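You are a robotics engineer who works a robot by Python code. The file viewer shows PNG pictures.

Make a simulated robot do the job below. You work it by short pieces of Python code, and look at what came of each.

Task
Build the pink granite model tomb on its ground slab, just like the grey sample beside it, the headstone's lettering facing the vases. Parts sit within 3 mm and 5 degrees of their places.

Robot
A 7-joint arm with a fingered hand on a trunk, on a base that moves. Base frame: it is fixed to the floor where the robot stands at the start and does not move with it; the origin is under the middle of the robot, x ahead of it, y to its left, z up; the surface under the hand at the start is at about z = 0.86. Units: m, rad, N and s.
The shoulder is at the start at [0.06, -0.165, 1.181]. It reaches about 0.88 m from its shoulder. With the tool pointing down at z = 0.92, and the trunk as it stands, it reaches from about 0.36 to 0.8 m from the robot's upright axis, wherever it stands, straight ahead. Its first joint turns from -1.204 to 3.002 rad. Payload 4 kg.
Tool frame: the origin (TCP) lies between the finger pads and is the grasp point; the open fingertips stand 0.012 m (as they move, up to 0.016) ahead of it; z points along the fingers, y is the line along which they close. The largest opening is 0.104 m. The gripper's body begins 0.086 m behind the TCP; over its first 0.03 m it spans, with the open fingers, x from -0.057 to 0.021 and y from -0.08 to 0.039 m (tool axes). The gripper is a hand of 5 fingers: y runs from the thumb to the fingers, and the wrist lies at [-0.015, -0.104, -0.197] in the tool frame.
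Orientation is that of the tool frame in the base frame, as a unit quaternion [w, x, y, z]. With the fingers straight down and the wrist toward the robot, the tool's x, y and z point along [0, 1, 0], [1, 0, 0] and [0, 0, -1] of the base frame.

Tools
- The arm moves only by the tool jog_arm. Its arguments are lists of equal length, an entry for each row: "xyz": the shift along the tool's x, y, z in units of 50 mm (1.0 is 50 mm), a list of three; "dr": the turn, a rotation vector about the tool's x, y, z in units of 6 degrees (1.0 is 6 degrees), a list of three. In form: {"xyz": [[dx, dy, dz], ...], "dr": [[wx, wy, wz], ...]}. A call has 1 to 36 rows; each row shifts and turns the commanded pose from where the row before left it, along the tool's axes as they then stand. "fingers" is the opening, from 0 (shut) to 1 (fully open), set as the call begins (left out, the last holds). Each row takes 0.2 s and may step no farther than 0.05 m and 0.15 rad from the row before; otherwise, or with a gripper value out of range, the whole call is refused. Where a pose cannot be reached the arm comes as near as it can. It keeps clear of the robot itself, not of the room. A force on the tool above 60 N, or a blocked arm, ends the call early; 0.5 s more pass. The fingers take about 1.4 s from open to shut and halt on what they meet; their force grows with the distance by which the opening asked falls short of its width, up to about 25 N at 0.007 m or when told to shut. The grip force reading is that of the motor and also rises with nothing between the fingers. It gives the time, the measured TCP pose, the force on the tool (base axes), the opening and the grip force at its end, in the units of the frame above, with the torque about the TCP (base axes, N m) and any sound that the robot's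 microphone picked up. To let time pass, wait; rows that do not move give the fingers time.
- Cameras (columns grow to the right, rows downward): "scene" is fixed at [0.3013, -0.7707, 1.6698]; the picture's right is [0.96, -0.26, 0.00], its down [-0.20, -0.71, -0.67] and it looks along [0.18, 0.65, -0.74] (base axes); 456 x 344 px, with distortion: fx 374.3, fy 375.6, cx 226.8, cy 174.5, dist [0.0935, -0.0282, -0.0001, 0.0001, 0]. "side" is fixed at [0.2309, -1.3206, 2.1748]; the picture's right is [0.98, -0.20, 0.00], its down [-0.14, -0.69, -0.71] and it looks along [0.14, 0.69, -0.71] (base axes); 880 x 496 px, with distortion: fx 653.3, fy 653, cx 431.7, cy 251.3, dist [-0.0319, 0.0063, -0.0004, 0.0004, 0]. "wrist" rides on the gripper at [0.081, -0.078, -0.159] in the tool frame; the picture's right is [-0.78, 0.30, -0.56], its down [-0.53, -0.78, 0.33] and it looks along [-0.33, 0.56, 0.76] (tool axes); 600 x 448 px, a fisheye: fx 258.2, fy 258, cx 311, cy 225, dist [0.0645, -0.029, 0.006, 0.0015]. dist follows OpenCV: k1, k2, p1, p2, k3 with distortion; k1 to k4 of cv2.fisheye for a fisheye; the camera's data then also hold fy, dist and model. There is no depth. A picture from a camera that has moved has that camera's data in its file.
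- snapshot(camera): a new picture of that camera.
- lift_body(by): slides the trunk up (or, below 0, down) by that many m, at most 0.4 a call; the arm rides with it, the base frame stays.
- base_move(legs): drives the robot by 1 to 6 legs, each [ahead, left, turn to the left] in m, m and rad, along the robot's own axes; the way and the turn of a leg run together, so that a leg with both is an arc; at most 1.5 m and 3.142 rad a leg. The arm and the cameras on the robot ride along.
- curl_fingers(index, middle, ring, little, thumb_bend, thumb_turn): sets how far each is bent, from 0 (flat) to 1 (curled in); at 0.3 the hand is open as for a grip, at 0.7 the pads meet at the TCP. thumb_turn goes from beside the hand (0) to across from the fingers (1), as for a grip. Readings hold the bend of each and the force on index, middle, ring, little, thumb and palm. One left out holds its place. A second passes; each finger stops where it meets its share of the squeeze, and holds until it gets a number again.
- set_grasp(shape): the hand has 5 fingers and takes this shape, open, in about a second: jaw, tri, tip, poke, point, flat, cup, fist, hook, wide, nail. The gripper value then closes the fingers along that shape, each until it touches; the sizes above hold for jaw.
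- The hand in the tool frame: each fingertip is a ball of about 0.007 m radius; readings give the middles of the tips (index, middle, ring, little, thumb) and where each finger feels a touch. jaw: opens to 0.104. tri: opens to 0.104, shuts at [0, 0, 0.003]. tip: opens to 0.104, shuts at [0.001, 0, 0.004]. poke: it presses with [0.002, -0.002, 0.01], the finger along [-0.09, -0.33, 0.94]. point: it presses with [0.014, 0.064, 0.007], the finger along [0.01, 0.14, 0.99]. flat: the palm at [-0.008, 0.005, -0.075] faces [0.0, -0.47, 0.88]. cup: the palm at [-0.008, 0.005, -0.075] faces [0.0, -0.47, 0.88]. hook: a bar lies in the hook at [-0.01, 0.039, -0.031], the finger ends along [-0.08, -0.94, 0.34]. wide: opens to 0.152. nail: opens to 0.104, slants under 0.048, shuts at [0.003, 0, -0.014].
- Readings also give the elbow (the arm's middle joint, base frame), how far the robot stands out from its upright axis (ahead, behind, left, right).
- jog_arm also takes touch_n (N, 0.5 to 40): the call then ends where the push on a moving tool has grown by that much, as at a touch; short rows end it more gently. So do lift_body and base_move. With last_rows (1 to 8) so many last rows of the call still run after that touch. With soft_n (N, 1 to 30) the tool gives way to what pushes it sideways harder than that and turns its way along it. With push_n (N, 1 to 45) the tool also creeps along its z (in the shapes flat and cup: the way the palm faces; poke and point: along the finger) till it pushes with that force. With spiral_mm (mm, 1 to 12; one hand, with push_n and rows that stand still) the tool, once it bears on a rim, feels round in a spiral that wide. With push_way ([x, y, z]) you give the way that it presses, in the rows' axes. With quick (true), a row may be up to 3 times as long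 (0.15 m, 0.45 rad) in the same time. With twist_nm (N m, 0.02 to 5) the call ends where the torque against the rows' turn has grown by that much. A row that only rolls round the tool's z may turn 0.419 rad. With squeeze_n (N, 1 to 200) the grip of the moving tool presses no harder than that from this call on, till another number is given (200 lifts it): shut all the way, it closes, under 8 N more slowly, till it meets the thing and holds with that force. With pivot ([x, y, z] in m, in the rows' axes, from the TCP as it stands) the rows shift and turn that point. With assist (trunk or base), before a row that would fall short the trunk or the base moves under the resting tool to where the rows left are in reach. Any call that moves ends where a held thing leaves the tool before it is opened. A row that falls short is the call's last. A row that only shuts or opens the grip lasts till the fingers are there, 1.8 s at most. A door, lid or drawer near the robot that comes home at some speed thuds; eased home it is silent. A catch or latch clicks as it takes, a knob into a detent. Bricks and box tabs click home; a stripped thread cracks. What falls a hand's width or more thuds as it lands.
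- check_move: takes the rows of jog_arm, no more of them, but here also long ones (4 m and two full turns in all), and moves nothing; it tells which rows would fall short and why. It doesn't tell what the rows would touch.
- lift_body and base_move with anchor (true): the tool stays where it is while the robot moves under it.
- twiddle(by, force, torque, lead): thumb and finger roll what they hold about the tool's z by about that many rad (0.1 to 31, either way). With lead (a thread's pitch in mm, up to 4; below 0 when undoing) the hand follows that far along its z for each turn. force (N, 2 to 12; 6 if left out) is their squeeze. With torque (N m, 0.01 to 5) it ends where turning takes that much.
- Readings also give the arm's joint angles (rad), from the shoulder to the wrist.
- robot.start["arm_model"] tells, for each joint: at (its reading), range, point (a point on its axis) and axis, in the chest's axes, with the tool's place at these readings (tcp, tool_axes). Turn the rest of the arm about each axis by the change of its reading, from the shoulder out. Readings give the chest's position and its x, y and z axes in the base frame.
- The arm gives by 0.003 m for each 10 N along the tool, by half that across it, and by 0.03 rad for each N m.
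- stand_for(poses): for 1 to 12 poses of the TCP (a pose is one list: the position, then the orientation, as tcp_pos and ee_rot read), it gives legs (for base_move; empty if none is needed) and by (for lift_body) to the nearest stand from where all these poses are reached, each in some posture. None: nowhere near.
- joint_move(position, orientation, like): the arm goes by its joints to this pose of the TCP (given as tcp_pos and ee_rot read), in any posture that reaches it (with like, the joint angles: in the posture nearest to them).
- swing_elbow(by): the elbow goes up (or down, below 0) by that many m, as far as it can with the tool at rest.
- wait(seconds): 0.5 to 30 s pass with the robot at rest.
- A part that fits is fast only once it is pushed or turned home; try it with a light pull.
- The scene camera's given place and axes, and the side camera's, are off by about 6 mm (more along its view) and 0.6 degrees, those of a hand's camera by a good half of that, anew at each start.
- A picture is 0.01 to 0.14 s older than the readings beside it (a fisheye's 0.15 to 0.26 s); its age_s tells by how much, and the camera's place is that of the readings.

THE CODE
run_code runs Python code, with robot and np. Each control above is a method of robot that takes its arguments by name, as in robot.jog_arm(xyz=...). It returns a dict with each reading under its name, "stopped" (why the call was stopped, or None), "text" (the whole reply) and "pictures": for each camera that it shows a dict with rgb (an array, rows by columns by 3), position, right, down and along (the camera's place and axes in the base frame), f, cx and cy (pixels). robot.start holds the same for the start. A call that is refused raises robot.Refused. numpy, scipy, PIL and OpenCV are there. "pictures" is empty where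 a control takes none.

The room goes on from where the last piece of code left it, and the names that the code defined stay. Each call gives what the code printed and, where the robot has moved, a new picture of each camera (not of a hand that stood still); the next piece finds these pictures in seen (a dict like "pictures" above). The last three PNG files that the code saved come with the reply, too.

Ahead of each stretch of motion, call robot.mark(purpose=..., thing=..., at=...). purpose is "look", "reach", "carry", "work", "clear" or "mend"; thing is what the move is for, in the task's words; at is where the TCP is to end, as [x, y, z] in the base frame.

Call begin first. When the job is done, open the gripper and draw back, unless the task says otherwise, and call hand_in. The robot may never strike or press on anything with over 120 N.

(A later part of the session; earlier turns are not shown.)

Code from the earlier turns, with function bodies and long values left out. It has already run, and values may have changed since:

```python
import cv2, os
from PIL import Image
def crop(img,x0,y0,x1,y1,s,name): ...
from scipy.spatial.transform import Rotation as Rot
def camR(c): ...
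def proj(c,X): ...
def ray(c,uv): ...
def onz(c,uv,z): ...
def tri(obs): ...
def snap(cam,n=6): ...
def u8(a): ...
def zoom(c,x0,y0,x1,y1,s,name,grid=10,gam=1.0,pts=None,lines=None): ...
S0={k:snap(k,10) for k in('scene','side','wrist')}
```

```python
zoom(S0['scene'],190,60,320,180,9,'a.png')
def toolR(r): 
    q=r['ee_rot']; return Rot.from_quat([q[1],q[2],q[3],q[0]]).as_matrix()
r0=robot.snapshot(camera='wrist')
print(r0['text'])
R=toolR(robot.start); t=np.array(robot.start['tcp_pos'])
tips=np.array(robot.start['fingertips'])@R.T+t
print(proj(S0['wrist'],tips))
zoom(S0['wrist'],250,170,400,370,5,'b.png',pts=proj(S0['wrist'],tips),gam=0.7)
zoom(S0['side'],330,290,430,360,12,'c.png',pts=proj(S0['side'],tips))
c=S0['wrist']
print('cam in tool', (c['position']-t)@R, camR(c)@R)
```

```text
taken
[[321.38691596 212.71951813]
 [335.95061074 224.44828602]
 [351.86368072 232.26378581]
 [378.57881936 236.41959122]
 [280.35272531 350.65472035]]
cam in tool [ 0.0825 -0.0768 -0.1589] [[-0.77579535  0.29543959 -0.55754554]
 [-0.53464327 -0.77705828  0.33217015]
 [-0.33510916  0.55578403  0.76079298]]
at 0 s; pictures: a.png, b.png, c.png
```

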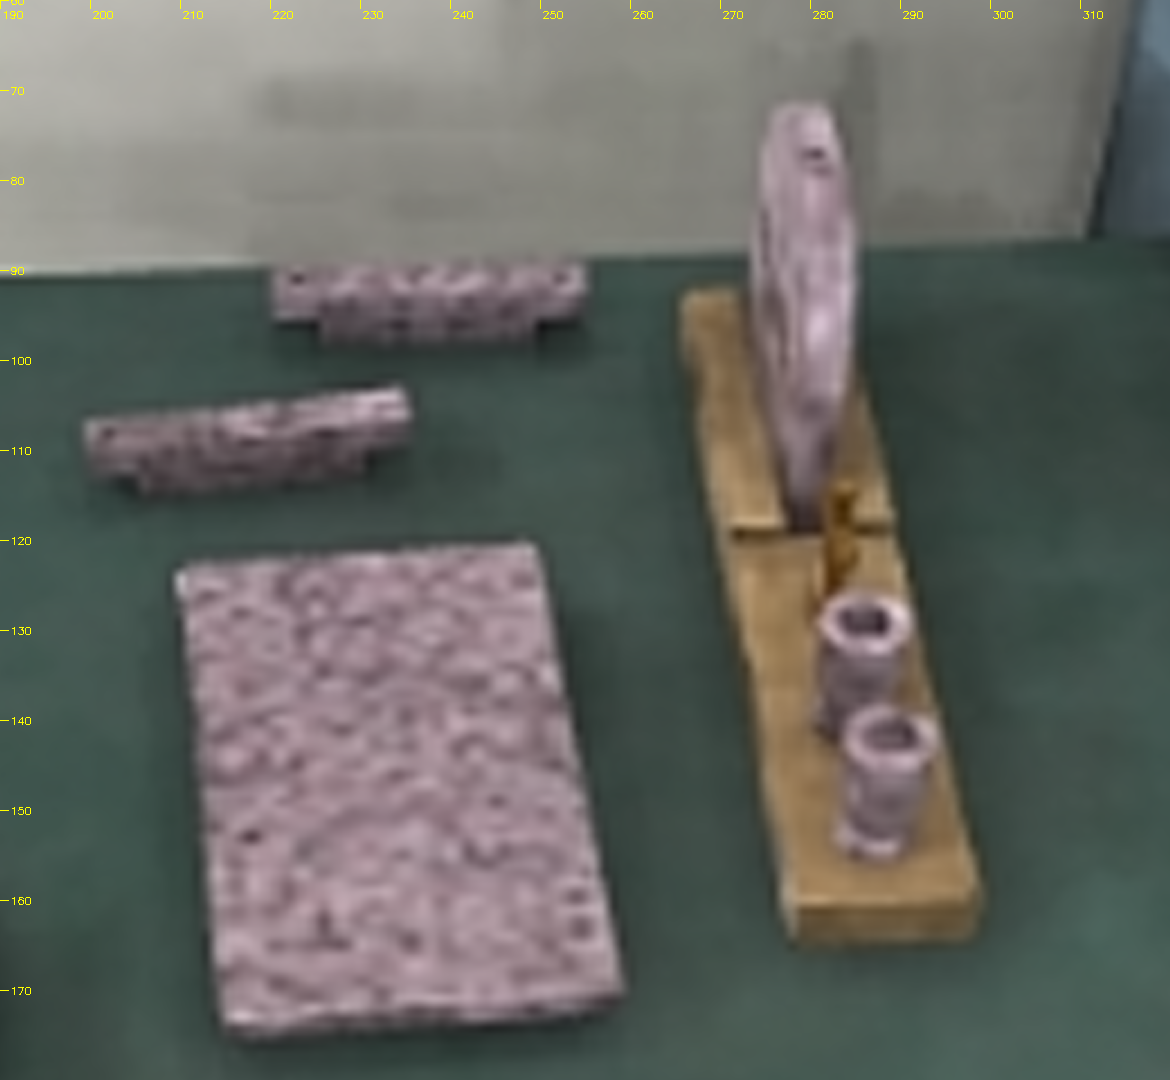

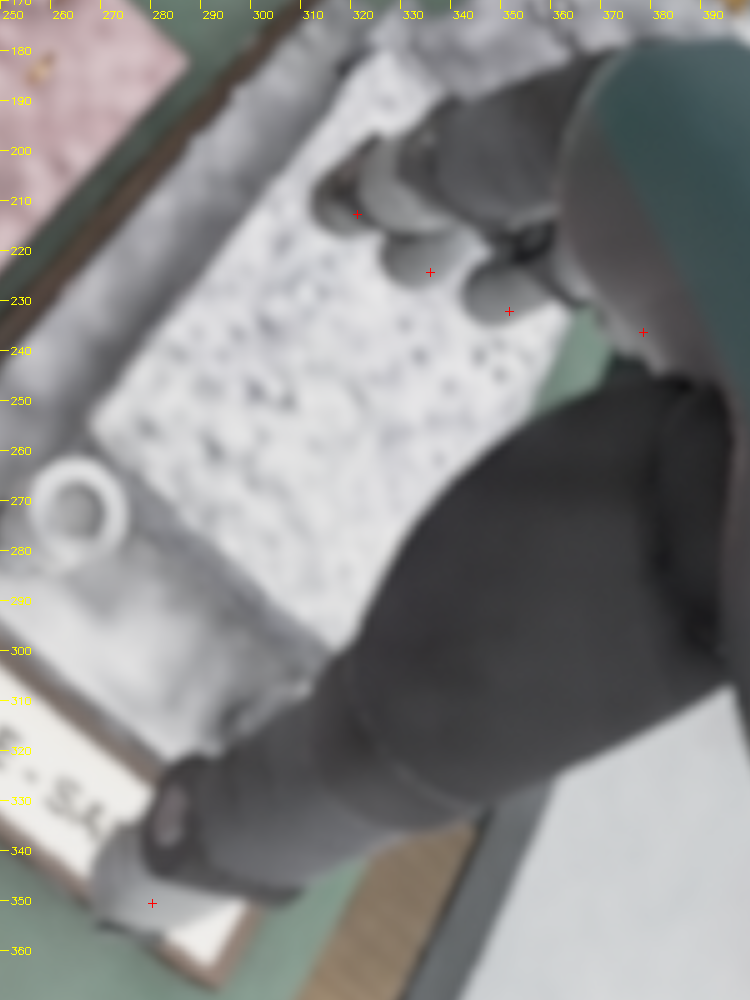

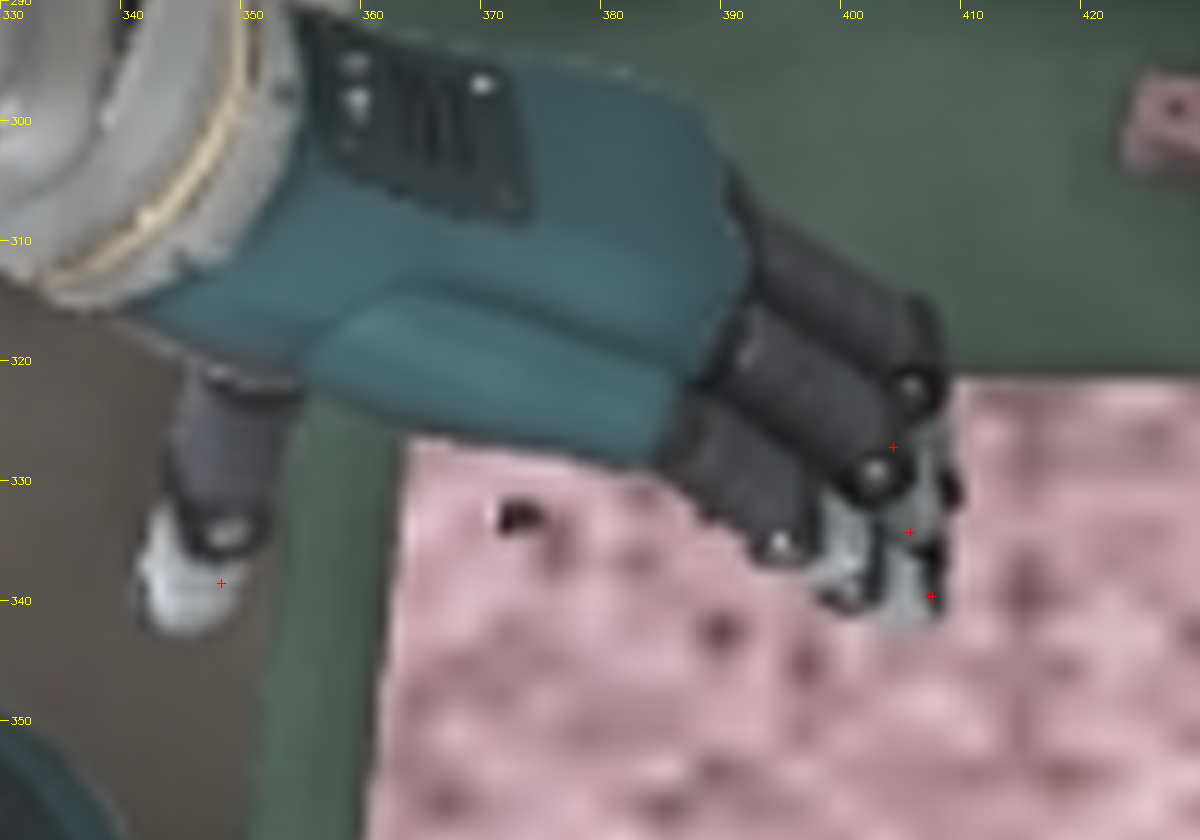

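```python
from scipy.optimize import least_squares
def blob(c,uv,rad=2.5,sign=-1):
    # gaussian dark spot fit
    g=c['rgb'].mean(2); x0,y0=uv; r=int(np.ceil(rad))
    xs=np.arange(int(round(x0))-r,int(round(x0))+r+1); ys=np.arange(int(round(y0))-r,int(round(y0))+r+1)
    X,Y=np.meshgrid(xs,ys); Z=g[Y,X]; m=np.hypot(X-x0,Y-y0)<=rad+0.3
    def f(p): return (p[0]+p[5]*(X-x0)+p[6]*(Y-y0)+p[1]*np.exp(-((X-p[2])**2+(Y-p[3])**2)/(2*p[4]**2))-Z)[m]
    s=least_squares(f,[np.median(Z),sign*50,x0,y0,rad/2.5,0,0])
    return s.x[2:4]
obs0={
'A':dict(wrist=(90.0,222.0)),
'B':dict(wrist=(225.8,121.3),side=(490.4,322.4),scene=(295.0,234.0)),
'C':dict(wrist=(287.8,182.2),side=(494.5,381.6),scene=(310.3,306.5)),
'D':dict(wrist=(176.0,309.2),side=(358.4,381.2),scene=(159.7,315.3)),
'H1':dict(wrist=(118.4,228.6),side=(373.2,333.2)),
'H2':dict(wrist=(167.8,278.1),side=(370.1,367.5),scene=(172.3,296.6)),
'P2b':dict(wrist=(184.5,259.3),side=(386.5,367.5),scene=(190.3,295.5)),
'P2t':dict(wrist=(187,255),side=(386.3,362.3)),
'P3b':dict(wrist=(218.3,149),side=(465.5,334.3),scene=(271.1,249.2)),
'P3t':dict(wrist=(221.3,142),side=(465.8,328.7),scene=(271.8,244.2)),
'P4b':dict(wrist=(256,187),side=(466.8,368.3),scene=(277.7,291)),
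'P4t':dict(wrist=(260.3,181),side=(467.1,362.5),scene=(278.3,285)),
'L1b':dict(wrist=(235.6,146.5),side=(479.8,339.5),scene=(286.8,254.9)),
'L1t':dict(wrist=(243.8,133.5),side=(480.7,328.8),scene=(288.9,244.8)),
'L2b':dict(wrist=(260.4,171.4),side=(481.1,362.7),scene=(292,283)),
'L2t':dict(wrist=(269.8,160),side=(482,352.2),scene=(294.3,273.6)),
'K1a':dict(wrist=(95.2,123.2),side=(409.4,280.7),scene=(208.5,192.9)),
'K1b':dict(side=(480.3,281.7),scene=(278.6,190.1)),
'K2a':dict(wrist=(138.3,131.6),side=(428.1,299.0),scene=(228.5,211.1)),
'K2b':dict(side=(500.4,310.0),scene=(303.1,219.6)),
'Q1':dict(wrist=(33.3,110.9),side=(381.2,253.0),scene=(178.8,166.0)),
'Q2':dict(wrist=(48.3,136.0),side=(378.7,271.0),scene=(177.0,184.8)),
'V1':dict(wrist=(162,26.5),side=(494.8,234.2),scene=(288.9,141.9)),
'V2':dict(wrist=(149.8,15.2),side=(493.8,221.1),scene=(286,129.2)),
'cv1':dict(wrist=(140.3,68.7),side=(462.7,260.8),scene=(259.2,169.6)),
'cv2':dict(wrist=(87.5,96.3),side=(417.2,261.5),scene=(214.5,172.8)),
'cv3':dict(wrist=(92.5,23.3),side=(458.5,209.7),scene=(249.5,120.3)),
'cv4':dict(side=(416.3,210.6),scene=(209.5,123.0)),
'GV':dict(wrist=(265.3,271.6),side=(403.8,388.0)),
'lab':dict(wrist=(220.2,278.2),side=(391.7,387.8),scene=(197,322.3)),
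'lab2':dict(wrist=(205.2,295.6),side=(375.2,387.6),scene=(179,323)),
'gc':dict(wrist=(267.7,254.8),side=(415.8,385.8),scene=(226.3,325.7)),
'HSh':dict(side=(492.4,167.1),scene=(280.2,76.9)),
}
for k in ['H2','K1a','K1b','K2a','K2b','Q1','Q2']:
    for cam in obs0[k]:
        rad=4.5 if k=='H2' else (2.6 if cam=='wrist' else 2.0)
        if k=='H2' and cam=='wrist': rad=6
        b=blob(S0[cam],obs0[k][cam],rad); print(k,cam,obs0[k][cam],b.round(2)); obs0[k][cam]=tuple(b)
def corr(c,p):
    c=dict(c); R=camR(c); 
    c['position']=np.asarray(c['position'])+p[:3]@R
    R2=Rot.from_rotvec(p[3:6]).as_matrix().T@R
    c['right'],c['down'],c['along']=R2; return c
names=[k for k in obs0 if len(obs0[k])>1]
X0=np.array([tri([(S0[c],uv) for c,uv in obs0[k].items()])[0] for k in names])
cams=['scene','side','wrist']
def res(p):
    C={c:corr(S0[c],p[6*i:6*i+6]) for i,c in enumerate(cams)}; X=p[18:].reshape(-1,3); r=[]
    for k,x in zip(names,X):
        s=0.15 if k in['H2','K1a','K1b','K2a','K2b','Q1','Q2'] else 0.4
        for c,uv in obs0[k].items(): r+=list((proj(C[c],x)-uv)/s)
    for i,c in enumerate(cams):
        f=0.55 if c=='wrist' else 1
        r+=list(p[6*i:6*i+3]/(np.array([.003,.003,.006])*f))+list(p[6*i+3:6*i+6]/(0.006*f))
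    d=dict(zip(names,X))
    pl=[d[k][2] for k in['B','C','D','H1','H2','P2b','P3b','P4b','L1b','L2b']]
    r+=list((np.array(pl)-np.mean(pl))/0.0005)
    r+=[(d['K1a'][2]-d[k][2])/0.0003 for k in['K1b','K2a','K2b']]+[(d['Q1'][2]-d['Q2'][2])/0.0003]+[(d['cv1'][2]-d[k][2])/0.0005 for k in['cv2','cv3','cv4']]
    return np.array(r)
s=least_squares(res,np.r_[np.zeros(18),X0.ravel()],loss='soft_l1',x_scale=0.001)
print(s.cost, s.x[:18].reshape(3,6).round(4))
C0={c:corr(S0[c],s.x[6*i:6*i+6]) for i,c in enumerate(cams)}
PT=dict(zip(names,s.x[18:].reshape(-1,3)))
for k in names: print(k,PT[k].round(4),[np.round(proj(C0[c],PT[k])-uv,1).tolist() for c,uv in obs0[k].items()])
print(proj(C0['wrist'],tips))
```

```text
H2 wrist (167.8, 278.1) [168.38 278.6 ]
H2 side (370.1, 367.5) [370.16 367.74]
H2 scene (172.3, 296.6) [172.19 297.39]
K1a wrist (95.2, 123.2) [ 95.05 123.18]
K1a side (409.4, 280.7) [409.43 280.6 ]
K1a scene (208.5, 192.9) [208.49 192.57]
K1b side (480.3, 281.7) [480.36 281.67]
K1b scene (278.6, 190.1) [278.51 190.43]
K2a wrist (138.3, 131.6) [138.18 131.84]
K2a side (428.1, 299.0) [427.97 299.07]
K2a scene (228.5, 211.1) [228.52 211.36]
K2b side (500.4, 310.0) [500.43 309.97]
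K2b scene (303.1, 219.6) [303.16 219.66]
Q1 wrist (33.3, 110.9) [ 33.19 110.76]
Q1 side (381.2, 253.0) [381.44 253.04]
Q1 scene (178.8, 166.0) [178.75 165.99]
Q2 wrist (48.3, 136.0) [ 48.09 136.08]
Q2 side (378.7, 271.0) [378.52 271.41]
Q2 scene (177.0, 184.8) [176.9  184.88]
25.248847042514754 [[-0.0014 -0.001   0.0052 -0.0069 -0.0009  0.0031]
 [ 0.0032  0.002  -0.0008  0.0031  0.0034  0.0015]
 [ 0.0001  0.0001 -0.0021  0.0028  0.0069  0.0009]]
B [ 0.5973 -0.3183  0.8745] [[0.3, 0.2], [-0.1, -0.3], [-0.0, -0.2]]
C [ 0.5589 -0.4947  0.8748] [[-0.3, 0.1], [-0.0, 0.1], [0.2, -0.0]]
D [ 0.2447 -0.4274  0.8745] [[0.3, -0.3], [-0.2, -0.2], [-0.6, 0.1]]
H1 [ 0.2999 -0.2937  0.8747] [[-0.1, 0.0], [0.2, 0.1]]
H2 [ 0.2776 -0.3966  0.8749] [[-0.0, 0.0], [0.1, 0.2], [0.0, -0.1]]
P2b [ 0.3159 -0.4032  0.8746] [[0.1, -0.1], [-0.1, 0.1], [-0.1, -0.1]]
P2t [ 0.3171 -0.4031  0.8962] [[-0.0, 0.1], [0.2, -0.1]]
P3b [ 0.5259 -0.3436  0.8747] [[-0.1, 0.0], [0.0, -0.0], [0.1, 0.1]]
P3t [ 0.5259 -0.3429  0.8965] [[-0.0, 0.1], [-0.0, -0.1], [0.1, -0.0]]
P4b [ 0.5038 -0.4444  0.8745] [[0.2, -0.2], [-0.2, 0.1], [-0.1, -0.1]]
P4t [ 0.5041 -0.4425  0.8964] [[-0.1, -0.2], [-0.2, -0.1], [0.1, 0.6]]
L1b [ 0.5565 -0.367   0.8746] [[0.1, -0.0], [-0.1, 0.1], [0.0, -0.1]]
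L1t [ 0.5564 -0.3669  0.9178] [[-0.0, -0.2], [-0.1, -0.0], [0.1, 0.3]]
L2b [ 0.5413 -0.4355  0.8746] [[0.1, -0.2], [-0.3, 0.1], [0.0, -0.0]]
L2t [ 0.5416 -0.435   0.9165] [[-0.0, -0.2], [-0.2, -0.0], [0.1, 0.2]]
K1a [ 0.4216 -0.133   0.8728] [[-0.0, -0.1], [0.1, 0.0], [-0.1, 0.1]]
K1b [ 0.6085 -0.1761  0.8728] [[-0.1, 0.1], [0.1, -0.1]]
K2a [ 0.4576 -0.2077  0.8728] [[0.0, 0.0], [0.0, -0.1], [-0.0, 0.0]]
K2b [ 0.6343 -0.2833  0.8728] [[0.0, 0.0], [-0.0, -0.0]]
Q1 [ 0.3608 -0.0295  0.8901] [[0.2, 0.0], [-0.2, -0.1], [-0.0, -0.1]]
Q2 [ 0.3433 -0.0976  0.8901] [[-0.1, 0.1], [0.1, -0.2], [0.1, 0.0]]
V1 [ 0.6796 -0.055   0.9251] [[0.0, 0.0], [0.1, -0.1], [-0.1, 0.0]]
V2 [ 0.6911 -0.0027  0.9263] [[0.1, 0.2], [0.0, -0.1], [-0.1, -0.1]]
cv1 [ 0.5787 -0.0974  0.881 ] [[-0.1, -0.3], [0.1, 0.2], [-0.1, 0.3]]
cv2 [ 0.4537 -0.0757  0.881 ] [[-0.2, -1.4], [-0.1, 0.5], [0.1, 0.4]]
cv3 [0.6175 0.1157 0.881 ] [[0.0, 0.0], [0.1, -0.0], [-0.2, -0.0]]
cv4 [0.4915 0.1374 0.881 ] [[-0.2, 0.0], [0.2, -0.0]]
GV [ 0.3418 -0.5091  0.9368] [[-0.0, 0.2], [0.3, -0.1]]
lab [ 0.318  -0.4646  0.8783] [[0.0, -0.4], [-0.3, 0.1], [-0.1, 0.1]]
lab2 [ 0.282  -0.4561  0.8787] [[-0.1, 0.1], [0.3, -0.2], [-0.1, 0.2]]
gc [ 0.3701 -0.5046  0.9294] [[0.0, 0.3], [0.4, 0.1], [-0.1, -0.4]]
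HSh [0.7271 0.1593 0.9925] [[-0.1, -0.2], [0.1, 0.2]]
[[319.41599232 213.41903696]
 [333.86450944 225.02728636]
 [349.65209361 232.75637306]
 [376.11256168 236.83012704]
 [279.00761195 349.92923759]]
at 0 s; pictures: none, as the robot has not moved
```

```python
def rect(c,ctr,yaw,z,hw,hh,res=0.0005):
    # image right = +u (yaw), image up = +v
    us=np.arange(-hw,hw,res); vs=np.arange(hh,-hh,-res); U,V=np.meshgrid(us,vs)
    X=np.stack([ctr[0]+U*np.cos(yaw)-V*np.sin(yaw),ctr[1]+U*np.sin(yaw)+V*np.cos(yaw),np.full_like(U,z)],-1)
    uv=proj(c,X).astype(np.float32)
    return cv2.remap(c['rgb'].astype(np.float32),uv[...,0],uv[...,1],cv2.INTER_CUBIC)
def rectg(c,ctr,yaw,z,hw,hh,res=0.0005,step=0.02,gam=1):
    o=u8(255*(np.clip(rect(c,ctr,yaw,z,hw,hh,res),0,255)/255)**gam).copy()
    for u in np.arange(-np.floor(hw/step)*step,hw,step):
        X=int(round((u+hw)/res)); cv2.line(o,(X,0),(X,8),(255,255,0),1); cv2.putText(o,'%d'%round(u*1000),(X+2,18),0,0.35,(255,255,0),1)
    for v in np.arange(-np.floor(hh/step)*step,hh,step):
        Y=int(round((hh-v)/res)); cv2.line(o,(0,Y),(8,Y),(255,255,0),1); cv2.putText(o,'%d'%round(v*1000),(10,Y+4),0,0.35,(255,255,0),1)
    return o
def save(o,n): Image.fromarray(u8(o)).save(n)
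yaw0=np.radians(-12.1)
def toS(X,ctr=(0.421,-0.3729),yaw=yaw0):
    d=np.asarray(X)[...,:2]-ctr; return np.stack([d[...,0]*np.cos(yaw)+d[...,1]*np.sin(yaw),-d[...,0]*np.sin(yaw)+d[...,1]*np.cos(yaw)],-1)
a=rectg(C0['scene'],(0.53,0.0),yaw0,0.885,0.28,0.32,0.0006)
b=rectg(C0['side'],(0.53,0.0),yaw0,0.885,0.28,0.32,0.0006)
save(a,'a.png');save(b,'b.png')
sd=C0['side']
# sample geometry (side view)
for nm,uv,z in [('slabD',(389.6,456.5),.8905),('slabC',(540.6,459.2),.8905),('slabA',(394,385),.8905),('cov1',(414,437.5),.929),('cov2',(516.6,439),.929),('cov3',(513,387.3),.929),('cov4',(415.8,385.8),.929),('v1',(403.8,388),.937),('v2',(401.6,429.5),.937),('pl1',(519,443),.92),('pl2',(535.7,443),.92)]:
    X=onz(sd,uv,z); print(nm,X.round(4),toS(X).round(4))
for k in PT: print(k,toS(PT[k]).round(4),round(PT[k][2],4))
```

```text
slabD [ 0.2857 -0.6418  0.8905] [-0.0759 -0.2913]
slabC [ 0.5982 -0.7133  0.8905] [ 0.2446 -0.2957]
slabA [ 0.3244 -0.4662  0.8905] [-0.0749 -0.1114]
cov1 [ 0.3415 -0.6297  0.929 ] [-0.0239 -0.2677]
cov2 [ 0.5524 -0.6771  0.929 ] [ 0.1922 -0.2699]
cov3 [ 0.582  -0.5521  0.929 ] [ 0.195  -0.1415]
cov4 [ 0.3693 -0.5039  0.929 ] [-0.0231 -0.1389]
v1 [ 0.3412 -0.5094  0.937 ] [-0.0494 -0.1502]
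v2 [ 0.3186 -0.6104  0.937 ] [-0.0504 -0.2537]
pl1 [ 0.5569 -0.6825  0.92  ] [ 0.1978 -0.2742]
pl2 [ 0.5914 -0.6898  0.92  ] [ 0.2331 -0.2741]
B [0.1609 0.0904] 0.8745
C [ 0.1604 -0.0902] 0.8748
D [-0.1609 -0.0902] 0.8745
H1 [-0.135   0.0521] 0.8747
H2 [-0.1353 -0.0533] 0.8749
P2b [-0.0964 -0.0516] 0.8746
P2t [-0.0952 -0.0513] 0.8962
P3b [0.0964 0.0506] 0.8747
P3t [0.0963 0.0514] 0.8965
P4b [ 0.0959 -0.0525] 0.8745
P4t [ 0.0958 -0.0506] 0.8964
L1b [0.1312 0.0342] 0.8746
L1t [0.1312 0.0342] 0.9178
L2b [ 0.1308 -0.036 ] 0.8746
L2t [ 0.1309 -0.0354] 0.9165
K1a [-0.0497  0.2347] 0.8728
K1b [0.142  0.2317] 0.8728
K2a [0.0011 0.1692] 0.8728
K2b [0.1898 0.1324] 0.8728
Q1 [-0.1309  0.3231] 0.8901
Q2 [-0.1336  0.2529] 0.8901
V1 [0.1862 0.365 ] 0.9251
V2 [0.1865 0.4185] 0.9263
cv1 [0.0964 0.3025] 0.881
cv2 [-0.0304  0.2975] 0.881
cv3 [0.0897 0.519 ] 0.881
cv4 [-0.0381  0.5137] 0.881
GV [-0.0489 -0.1497] 0.9368
lab [-0.0815 -0.1113] 0.8783
lab2 [-0.1185 -0.1105] 0.8787
gc [-0.0222 -0.1394] 0.9294
HSh [0.1877 0.5845] 0.9925
at 0 s; pictures: a.png, b.png
```

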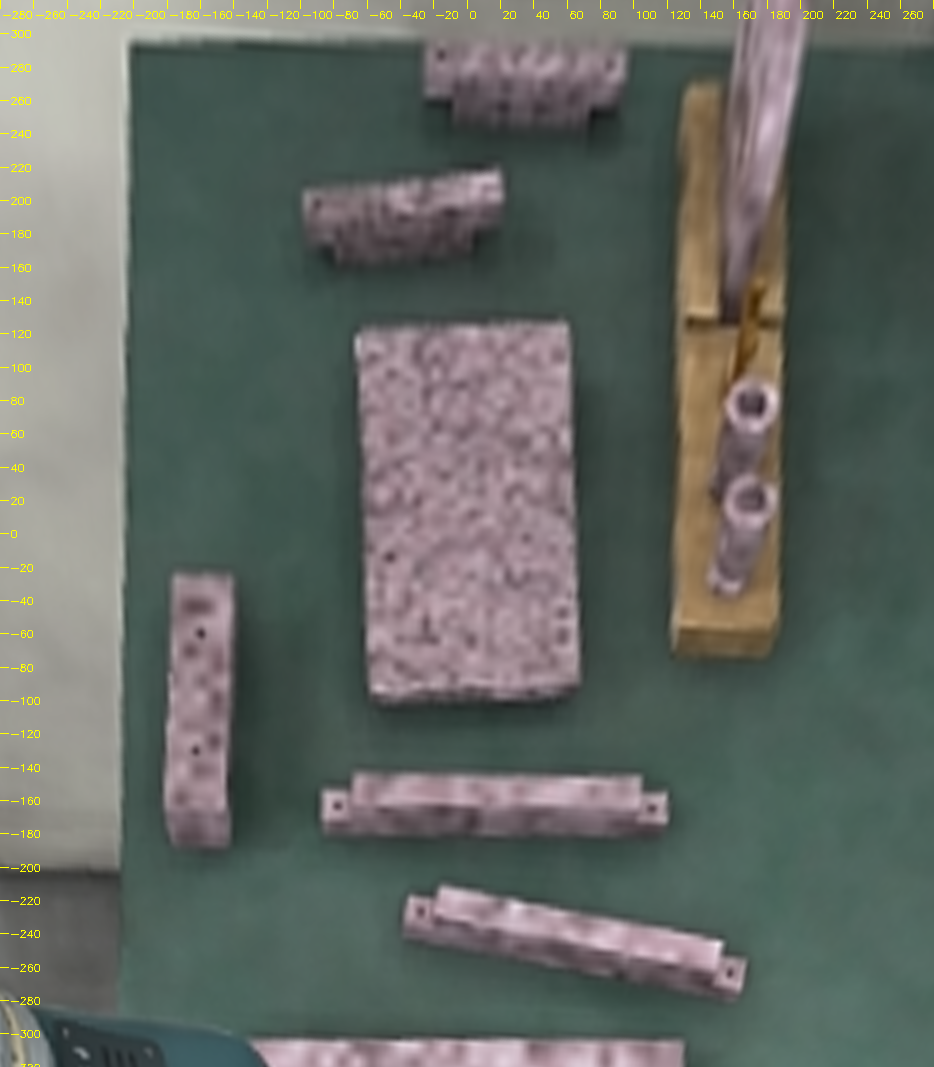

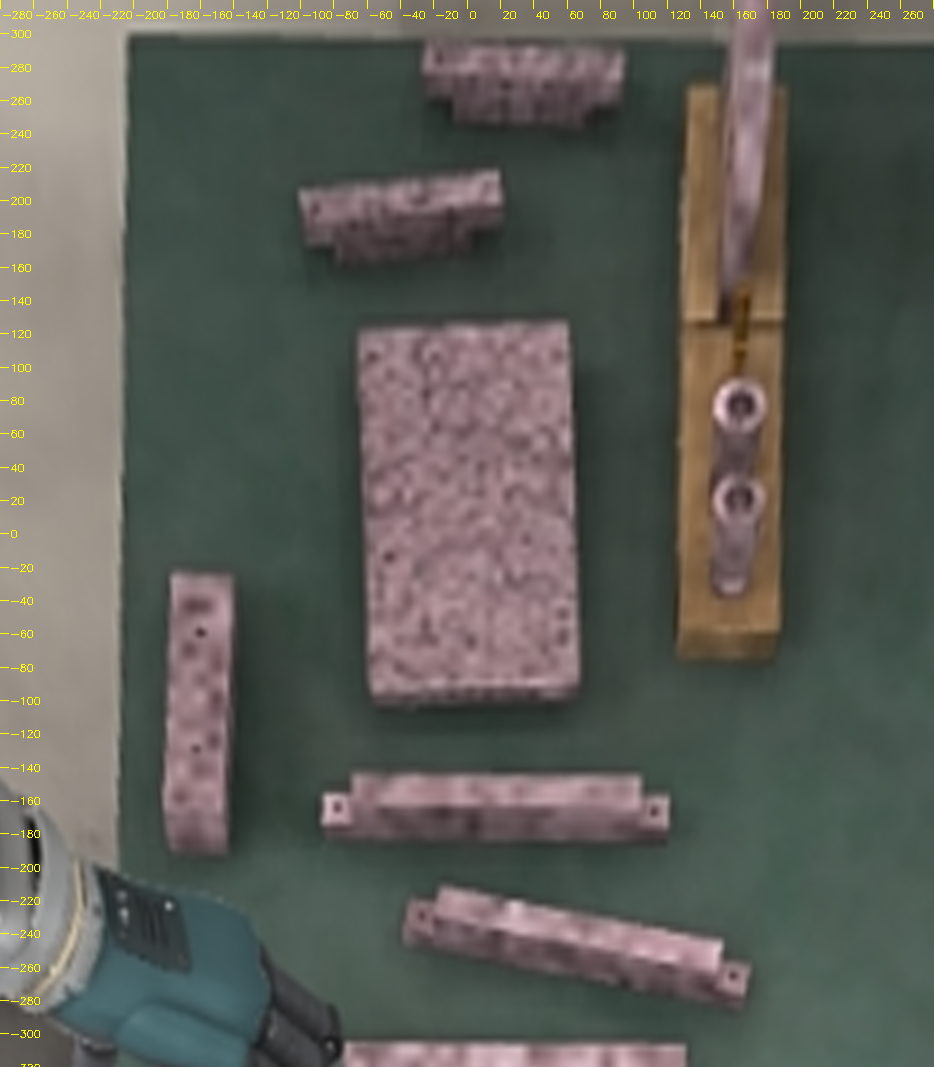

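```python
def Rdown(psi):
    y=np.array([np.cos(psi),np.sin(psi),0]); z=np.array([0,0,-1.]); return np.stack([np.cross(y,z),y,z],1)
def quat(R):
    q=Rot.from_matrix(R).as_quat(); return [float(q[3]),float(q[0]),float(q[1]),float(q[2])]
def rows_from(p0,R0,poses):
    xyz=[];dr=[];p=np.array(p0,float);R=R0.copy()
    for p1,R1 in poses:
        xyz.append((R.T@(np.array(p1)-p)/0.05).tolist()); dr.append((Rot.from_matrix(R.T@R1).as_rotvec()/np.radians(6)).tolist()); p=np.array(p1,float);R=R1
    return xyz,dr
D=np.radians
tests={'K2':([0.546,-0.2455,0.88],66.8),'K1':([0.515,-0.1545,0.88],77),'Kpl1':([0.41,-0.424,0.894],78),'Kpl2':([0.432,-0.322,0.894],78),
'S1':([0.527,0.208,0.88],83),'S2':([0.62,0.268,0.88],78),'Sfoot':([0.327,-0.353,0.894],-12),'Shead':([0.515,-0.393,0.894],-12),
'plinth':([0.352,-0.064,0.865],75.6),'plinthpl':([0.549,-0.401,0.88],78),'cover':([0.535,0.02,0.865],-10),'coverpl':([0.421,-0.373,0.90],78),
'HS':([0.727,0.159,0.98],-12),'HSpl':([0.549,-0.401,1.02],-12),'vase':([0.68,-0.055,0.92],-12),'vasepl':([0.278,-0.397,0.92],-12),'vasepl2':([0.30,-0.294,0.92],-12),'vasepl3':([0.30,-0.294,0.92],78),'cross':([0.549,-0.401,1.07],-12)}
p0=np.array(robot.start['tcp_pos']);R0=toolR(robot.start)
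for k,(p,psi) in tests.items():
    xyz,dr=rows_from(p0,R0,[(np.array(p)+[0,0,0.1],Rdown(D(psi))),(p,Rdown(D(psi)))])
    print(k,robot.check_move(xyz=xyz,dr=dr)['text'])
print(robot.stand_for(poses=[list(p)+quat(Rdown(D(psi))) for k,(p,psi) in list(tests.items())[:12]])['text'])
```

```text
K2 every row is in reach
fingertips at the last pose, as now bent (base frame): [[0.564, -0.189, 0.878], [0.58, -0.195, 0.877], [0.595, -0.202, 0.881], [0.608, -0.209, 0.9], [0.523, -0.299, 0.879]]
K1 every row is in reach
fingertips at the last pose, as now bent (base frame): [[0.522, -0.096, 0.877], [0.539, -0.099, 0.876], [0.556, -0.103, 0.88], [0.57, -0.108, 0.899], [0.502, -0.211, 0.879]]
Kpl1 every row is in reach
fingertips at the last pose, as now bent (base frame): [[0.416, -0.365, 0.892], [0.433, -0.368, 0.891], [0.45, -0.371, 0.895], [0.464, -0.376, 0.914], [0.398, -0.481, 0.893]]
Kpl2 every row is in reach
fingertips at the last pose, as now bent (base frame): [[0.438, -0.263, 0.892], [0.455, -0.266, 0.891], [0.472, -0.269, 0.895], [0.486, -0.274, 0.914], [0.42, -0.379, 0.893]]
S1 every row is in reach
fingertips at the last pose, as now bent (base frame): [[0.529, 0.267, 0.877], [0.546, 0.266, 0.876], [0.562, 0.264, 0.88], [0.577, 0.26, 0.899], [0.52, 0.15, 0.878]]
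S2 every row is in reach
fingertips at the last pose, as now bent (base frame): [[0.627, 0.327, 0.877], [0.643, 0.324, 0.876], [0.66, 0.32, 0.88], [0.674, 0.315, 0.899], [0.608, 0.211, 0.878]]
Sfoot every row is in reach
fingertips at the last pose, as now bent (base frame): [[0.385, -0.358, 0.892], [0.383, -0.375, 0.891], [0.379, -0.392, 0.895], [0.374, -0.406, 0.914], [0.27, -0.34, 0.893]]
Shead every row is in reach
fingertips at the last pose, as now bent (base frame): [[0.573, -0.399, 0.892], [0.571, -0.415, 0.891], [0.567, -0.432, 0.895], [0.562, -0.446, 0.914], [0.457, -0.38, 0.893]]
plinth every row is in reach
fingertips at the last pose, as now bent (base frame): [[0.361, -0.006, 0.862], [0.378, -0.009, 0.861], [0.394, -0.013, 0.865], [0.408, -0.019, 0.884], [0.338, -0.12, 0.863]]
plinthpl every row is in reach
fingertips at the last pose, as now bent (base frame): [[0.555, -0.342, 0.878], [0.572, -0.345, 0.877], [0.589, -0.348, 0.881], [0.603, -0.354, 0.9], [0.537, -0.458, 0.879]]
cover every row is in reach
fingertips at the last pose, as now bent (base frame): [[0.593, 0.016, 0.862], [0.592, 0.0, 0.861], [0.589, -0.017, 0.865], [0.584, -0.032, 0.884], [0.477, 0.031, 0.863]]
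coverpl every row is in reach
fingertips at the last pose, as now bent (base frame): [[0.427, -0.314, 0.898], [0.444, -0.317, 0.897], [0.461, -0.32, 0.901], [0.475, -0.325, 0.92], [0.409, -0.43, 0.899]]
HS every row is in reach
fingertips at the last pose, as now bent (base frame): [[0.785, 0.153, 0.977], [0.783, 0.137, 0.976], [0.779, 0.12, 0.98], [0.774, 0.106, 0.999], [0.67, 0.172, 0.978]]
HSpl every row is in reach
fingertips at the last pose, as now bent (base frame): [[0.607, -0.406, 1.018], [0.605, -0.423, 1.017], [0.601, -0.44, 1.021], [0.596, -0.454, 1.04], [0.491, -0.388, 1.019]]
vase every row is in reach
fingertips at the last pose, as now bent (base frame): [[0.738, -0.061, 0.917], [0.736, -0.077, 0.916], [0.732, -0.094, 0.92], [0.727, -0.108, 0.939], [0.623, -0.042, 0.918]]
vasepl every row is in reach
fingertips at the last pose, as now bent (base frame): [[0.336, -0.402, 0.918], [0.334, -0.419, 0.917], [0.33, -0.436, 0.921], [0.325, -0.45, 0.94], [0.22, -0.384, 0.919]]
vasepl2 would fall short: row 1, 2 (row 1: joint 4 at its end (1 is at the shoulder); short by 0.073 m and 0.07 rad; the last pose is in reach with the trunk moved by 0.1 m; with assist the robot looks for a place from which the rows are in reach)
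fingertips at the last pose, as now bent (base frame): [[0.358, -0.299, 0.918], [0.356, -0.316, 0.917], [0.352, -0.333, 0.921], [0.347, -0.347, 0.94], [0.243, -0.281, 0.919]]
vasepl3 every row is in reach
fingertips at the last pose, as now bent (base frame): [[0.306, -0.235, 0.918], [0.323, -0.238, 0.917], [0.34, -0.241, 0.921], [0.354, -0.246, 0.94], [0.288, -0.351, 0.919]]
cross every row is in reach
fingertips at the last pose, as now bent (base frame): [[0.607, -0.406, 1.068], [0.605, -0.423, 1.067], [0.601, -0.44, 1.071], [0.596, -0.454, 1.09], [0.491, -0.388, 1.069]]
legs: [[0.075, 0.075, 0.0]]
by: 0.0
at 0 s; pictures: scene, wrist, side
```

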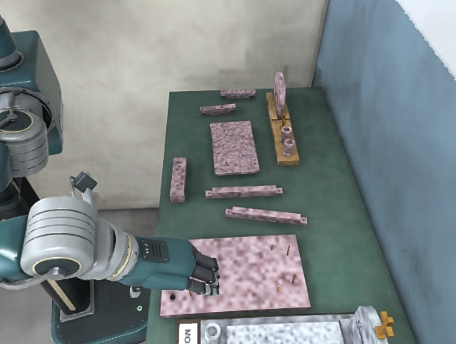

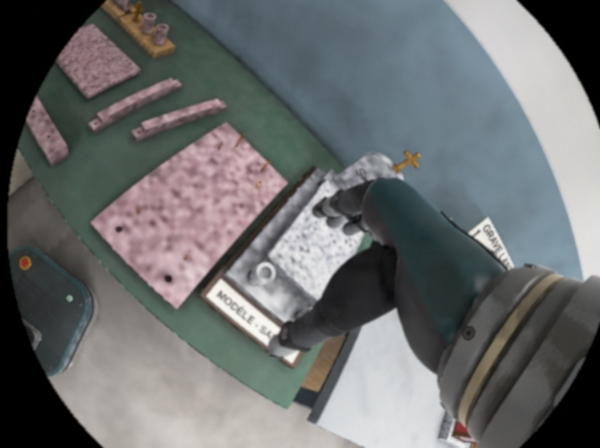

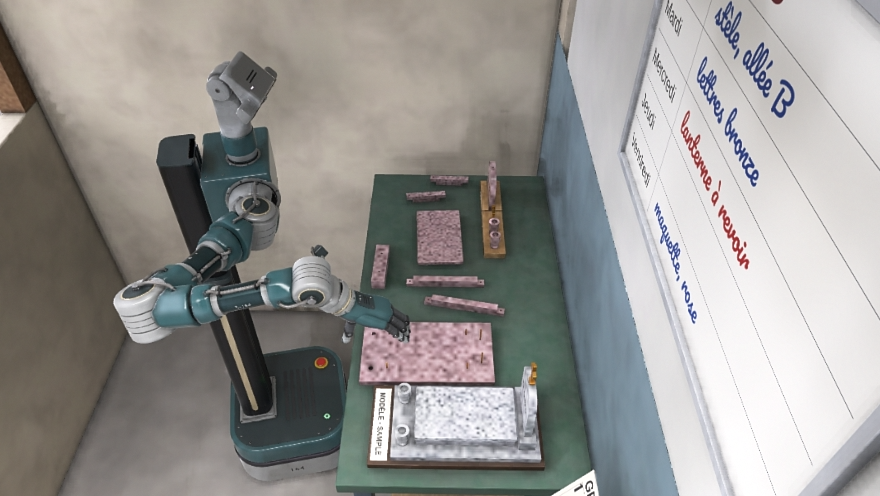

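```python
from scipy.spatial.transform import Slerp
ST={'r':robot.start,'cmd':(np.array(robot.start['tcp_pos']),Rdown(0.0))}
LOG=[]; VIEWS={}
def psi_of(R): return np.degrees(np.arctan2(R[1,1],R[0,1]))
def show(r,extra=True):
    R=toolR(r); pc,Rc=ST['cmd']
    print('t',r['time_s'],'stopped',r['stopped'],'tcp',r['tcp_pos'],'psi %.2f'%psi_of(R),'zaxis',R[:,2].round(4),'| err mm',((np.array(r['tcp_pos'])-pc)*1000).round(1),'deg',np.degrees(Rot.from_matrix(R@Rc.T).as_rotvec()).round(2))
    print('  F',r['contact_force'],'T',r['torque'],'w',r['gripper_width'],'gf',r['grip_force'],'ff',r['finger forces'])
    if extra:
        known=('time_s','tcp_pos','ee_rot','contact_force','torque','gripper_width','grip_force','shape','bend','finger forces','trunk travel','robot x','stands out','chest axes')
        for l in r['text'].split('\n'):
            if not l.startswith(known): print('  ',l)
def path(wps,vmax=0.032,wmax=0.11,nmin=3,blend=0.04):
    # wps: list of (p,R); begins at the commanded pose; corners are rounded; eased start and end
    P=[ST['cmd'][0]]+[np.array(w[0],float) for w in wps]; Rs=[ST['cmd'][1]]+[w[1] for w in wps]
    L=[max(np.linalg.norm(P[i+1]-P[i])/vmax,Rot.from_matrix(Rs[i].T@Rs[i+1]).magnitude()/wmax,1e-6) for i in range(len(wps))]
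    S=np.r_[0,np.cumsum(L)]; rv=np.array([Rot.from_matrix(R@Rs[0].T).as_rotvec() for R in Rs]); Q=np.c_[np.array(P),rv]
    def lin(s): return np.array([np.interp(s,S,Q[:,k]) for k in range(6)])
    def at(s):
        for i in range(1,len(S)-1):
            b=min(blend/vmax,L[i-1]*0.5,L[i]*0.5)
            if abs(s-S[i])<b:
                t=(s-S[i]+b)/(2*b); return (1-t)**2*lin(S[i]-b)+2*t*(1-t)*Q[i]+t*t*lin(S[i]+b)
        return lin(s)
    n=max(nmin,int(np.ceil(S[-1]))+2); v=np.minimum(np.minimum(np.arange(1,n+1),np.arange(n,0,-1))/3.0,1); s=np.cumsum(v)/v.sum()*S[-1]
    out=[]
    for x in s:
        q=at(x); out.append((q[:3],Rot.from_rotvec(q[3:]).as_matrix()@Rs[0]))
    return out
def jog(poses,quiet=False,**kw):
    xyz,dr=rows_from(*ST['cmd'],poses)
    r=robot.jog_arm(xyz=xyz,dr=dr,**kw)
    ST['cmd']=(np.array(poses[-1][0],float),poses[-1][1]); ST['r']=r; LOG.append((ST['cmd'],{k:v for k,v in r.items() if k!='pictures'}))
    if not quiet: show(r)
    return r
def go(wps,vmax=0.032,wmax=0.11,nmin=3,blend=0.04,**kw): return jog(path(wps,vmax,wmax,nmin,blend),**kw)
def view(name,n=12,fixed=True):
    v={'wrist':snap('wrist',n),'r':{k:x for k,x in ST['r'].items() if k!='pictures'},'cmd':ST['cmd']}
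    if fixed: v['scene']=snap('scene',4); v['side']=snap('side',4)
    VIEWS[name]=v
    r=ST['r'];R=toolR(r);t=np.array(r['tcp_pos']); c=v['wrist']
    print(name,'cam in tool',((c['position']-t)@R).round(4))
    return v
VIEWS['start']=dict(S0,r={k:x for k,x in robot.start.items() if k!='pictures'},cmd=ST['cmd'])
K2c=(PT['K2a']+PT['K2b'])/2; d=PT['K2b']-PT['K2a']; psiK2=np.arctan2(d[1],d[0])+np.pi/2
print(K2c,np.degrees(psiK2))
robot.mark(purpose='reach',thing='long kerb',at=[float(K2c[0]),float(K2c[1]),0.88])
r=robot.set_grasp(shape='tri'); ST['r']=r; show(r)
r=go([([0.43,-0.352,1.025],Rdown(D(37)))],fingers=0.5)
v=view('mid1'); save(v['wrist']['rgb'],'a.png')
```

```text
[ 0.54594521 -0.24548634  0.87281193] 66.85864924021736
t 0.9 stopped None tcp [0.2873, -0.484, 1.1104] psi -0.00 zaxis [ 0.0014  0.0014 -1.    ] | err mm [ 0.  -0.3 -0.3] deg [ 0.08 -0.08  0.  ]
  F [0.7, -1.2, -0.1] T [-0.03, 0.0, 0.0] w 0.1019 gf 0.1 ff [0.0, 0.0, 0.1, 0.1, 0.0, 0.1]
   fingertips: [[0.0094, 0.0577, 0.0027], [-0.0098, 0.0592, 0.0036], [-0.0248, -0.0073, -0.0501], [-0.0374, -0.0081, -0.0547], [-0.0001, -0.059, 0.0021]]
   joint angles: [1.293, 2.239, -1.04, 2.061, 1.939, -1.115, -0.113]
   elbow: [-0.1275, -0.442, 1.2447]
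   chest position: [-0.0001, -0.0048, 1.1805]
t 3.9 stopped None tcp [0.4298, -0.3493, 1.026] psi 37.28 zaxis [-0.0045 -0.     -1.    ] | err mm [-0.2  2.7  1. ] deg [-0.    0.26  0.28]
  F [1.2, -0.5, -0.3] T [-0.01, 0.01, 0.01] w 0.052 gf 0.1 ff [0.1, 0.0, 0.0, 0.1, 0.1, 0.1]
   fingertips: [[0.0081, 0.0333, 0.0036], [-0.009, 0.0329, 0.0043], [-0.0247, -0.007, -0.0551], [-0.0368, -0.008, -0.0623], [0.0008, -0.0332, 0.0029]]
   joint angles: [1.199, 1.676, -1.091, 1.995, 1.866, -1.049, -0.363]
   elbow: [0.0436, -0.5076, 1.1973]
   joints allow a turn about the tool's z of: [1.745, -2.793]
   chest position: [0.0011, -0.005, 1.1821]
mid1 cam in tool [ 0.0826 -0.0784 -0.1586]
at 4 s; pictures: scene, wrist, side, a.png
```

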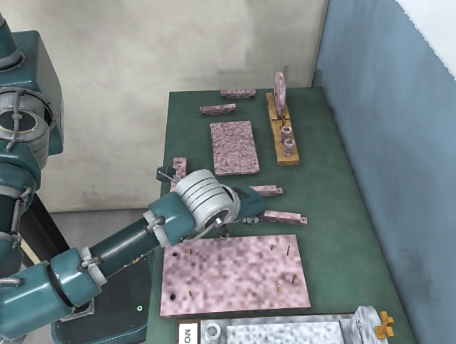

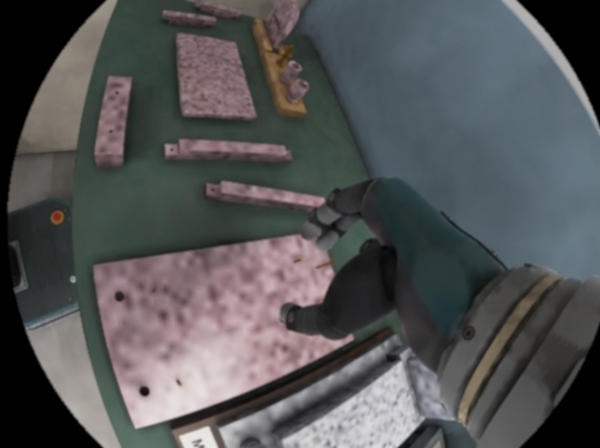

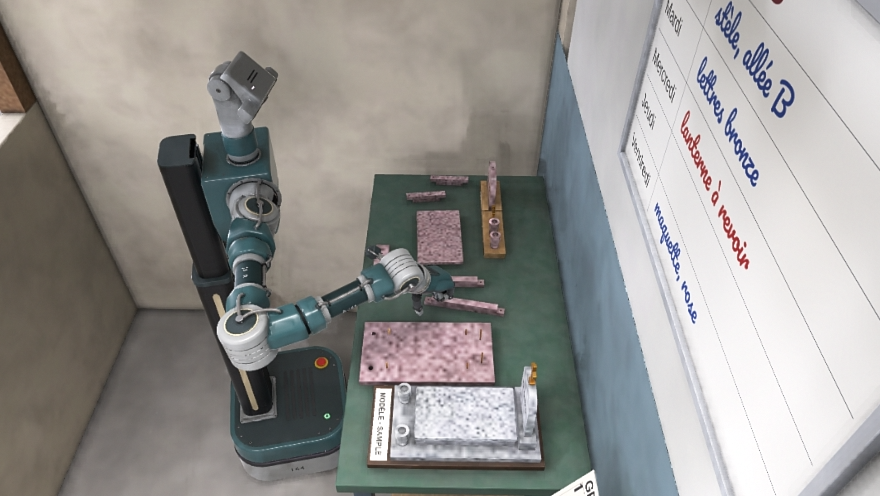

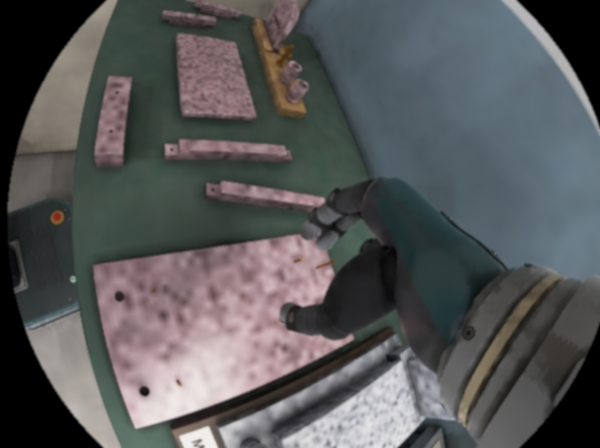

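```python
r=go([([K2c[0],K2c[1]-0.002,0.925],Rdown(psiK2))],fingers=0.42)
v=view('hovK2'); zoom(v['wrist'],60,60,460,420,3,'a.png',grid=20)
```

```text
t 5.9 stopped None tcp [0.5469, -0.2442, 0.9247] psi 66.93 zaxis [ 0.0024  0.0016 -1.    ] | err mm [ 1.   3.3 -0.3] deg [ 0.09 -0.14  0.07]
  F [-0.2, -1.0, 1.1] T [-0.01, -0.01, -0.01] w 0.0429 gf 0.1 ff [0.0, 0.0, 0.0, 0.1, 0.2, 0.1]
   fingertips: [[0.0085, 0.0281, 0.0046], [-0.0094, 0.0293, 0.0035], [-0.0255, -0.0066, -0.056], [-0.0359, -0.0072, -0.0623], [0.0001, -0.0303, 0.0033]]
   joint angles: [1.162, 1.107, -1.182, 1.581, 1.85, -1.122, -0.836]
   elbow: [0.2154, -0.4573, 1.1229]
   joints allow a turn about the tool's z of: [3.491, -2.269]
   chest position: [0.0034, -0.004, 1.1806]
hovK2 cam in tool [ 0.0813 -0.079  -0.1598]
at 6 s; pictures: scene, wrist, side, a.png
```

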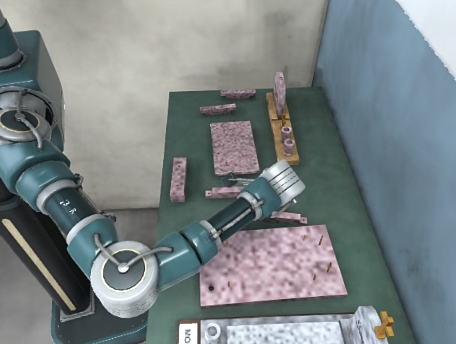

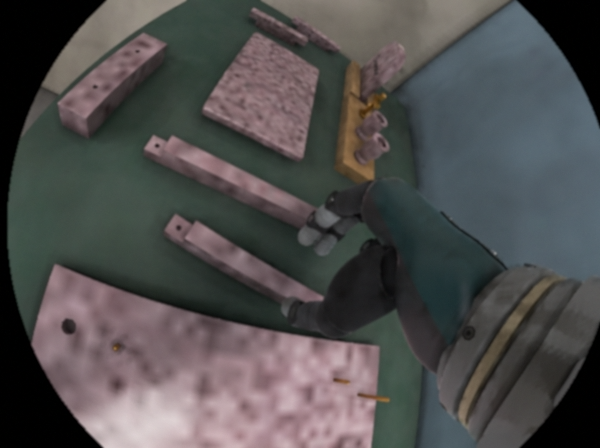

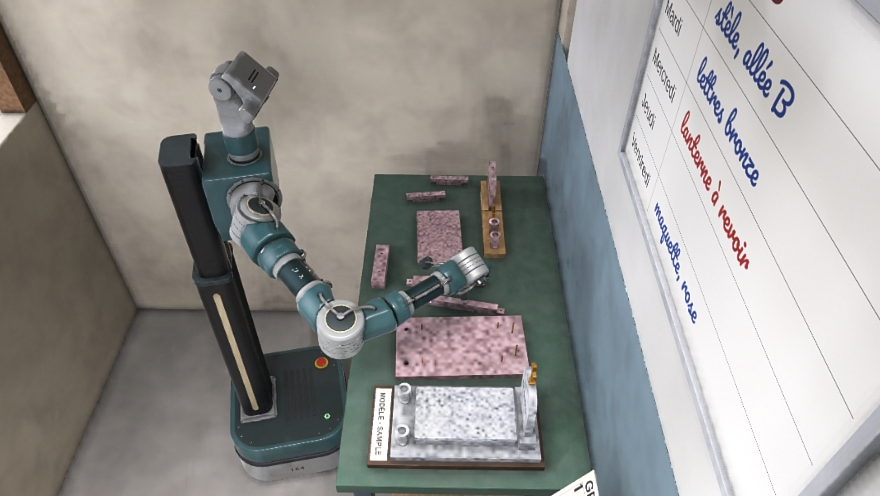

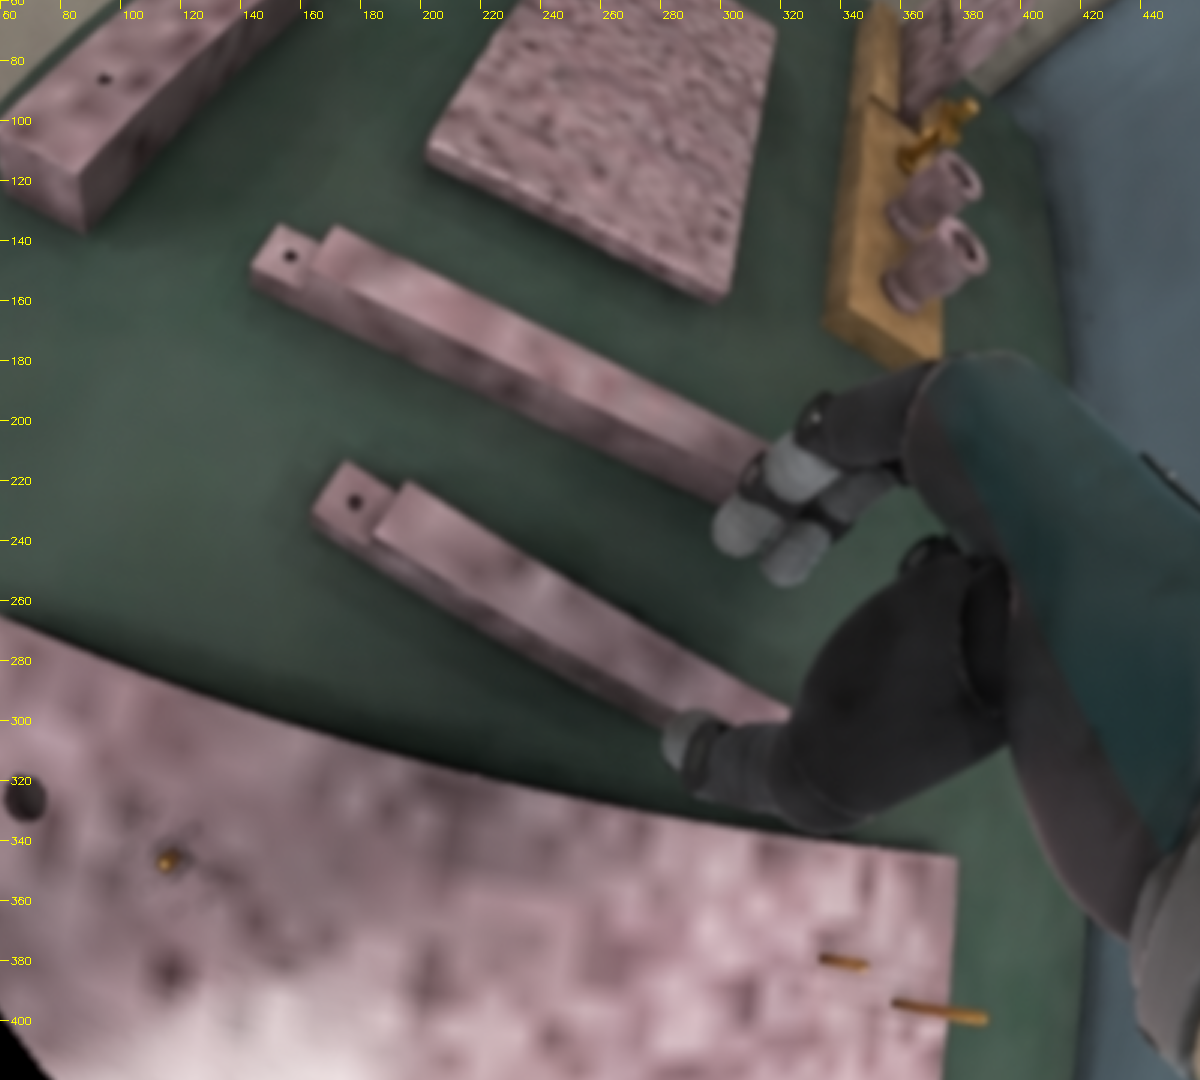

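```python
a=VIEWS['mid1']['side']['rgb'];b=VIEWS['hovK2']['side']['rgb']
zoom(np.abs(a-b)*3,330,140,600,496,3,'a.png',grid=20)
zoom(VIEWS['hovK2']['side'],380,285,550,400,7,'b.png')
zoom(VIEWS['hovK2']['scene'],185,200,365,330,7,'c.png')
```

```text
at 6 s; pictures: a.png, b.png, c.png
```

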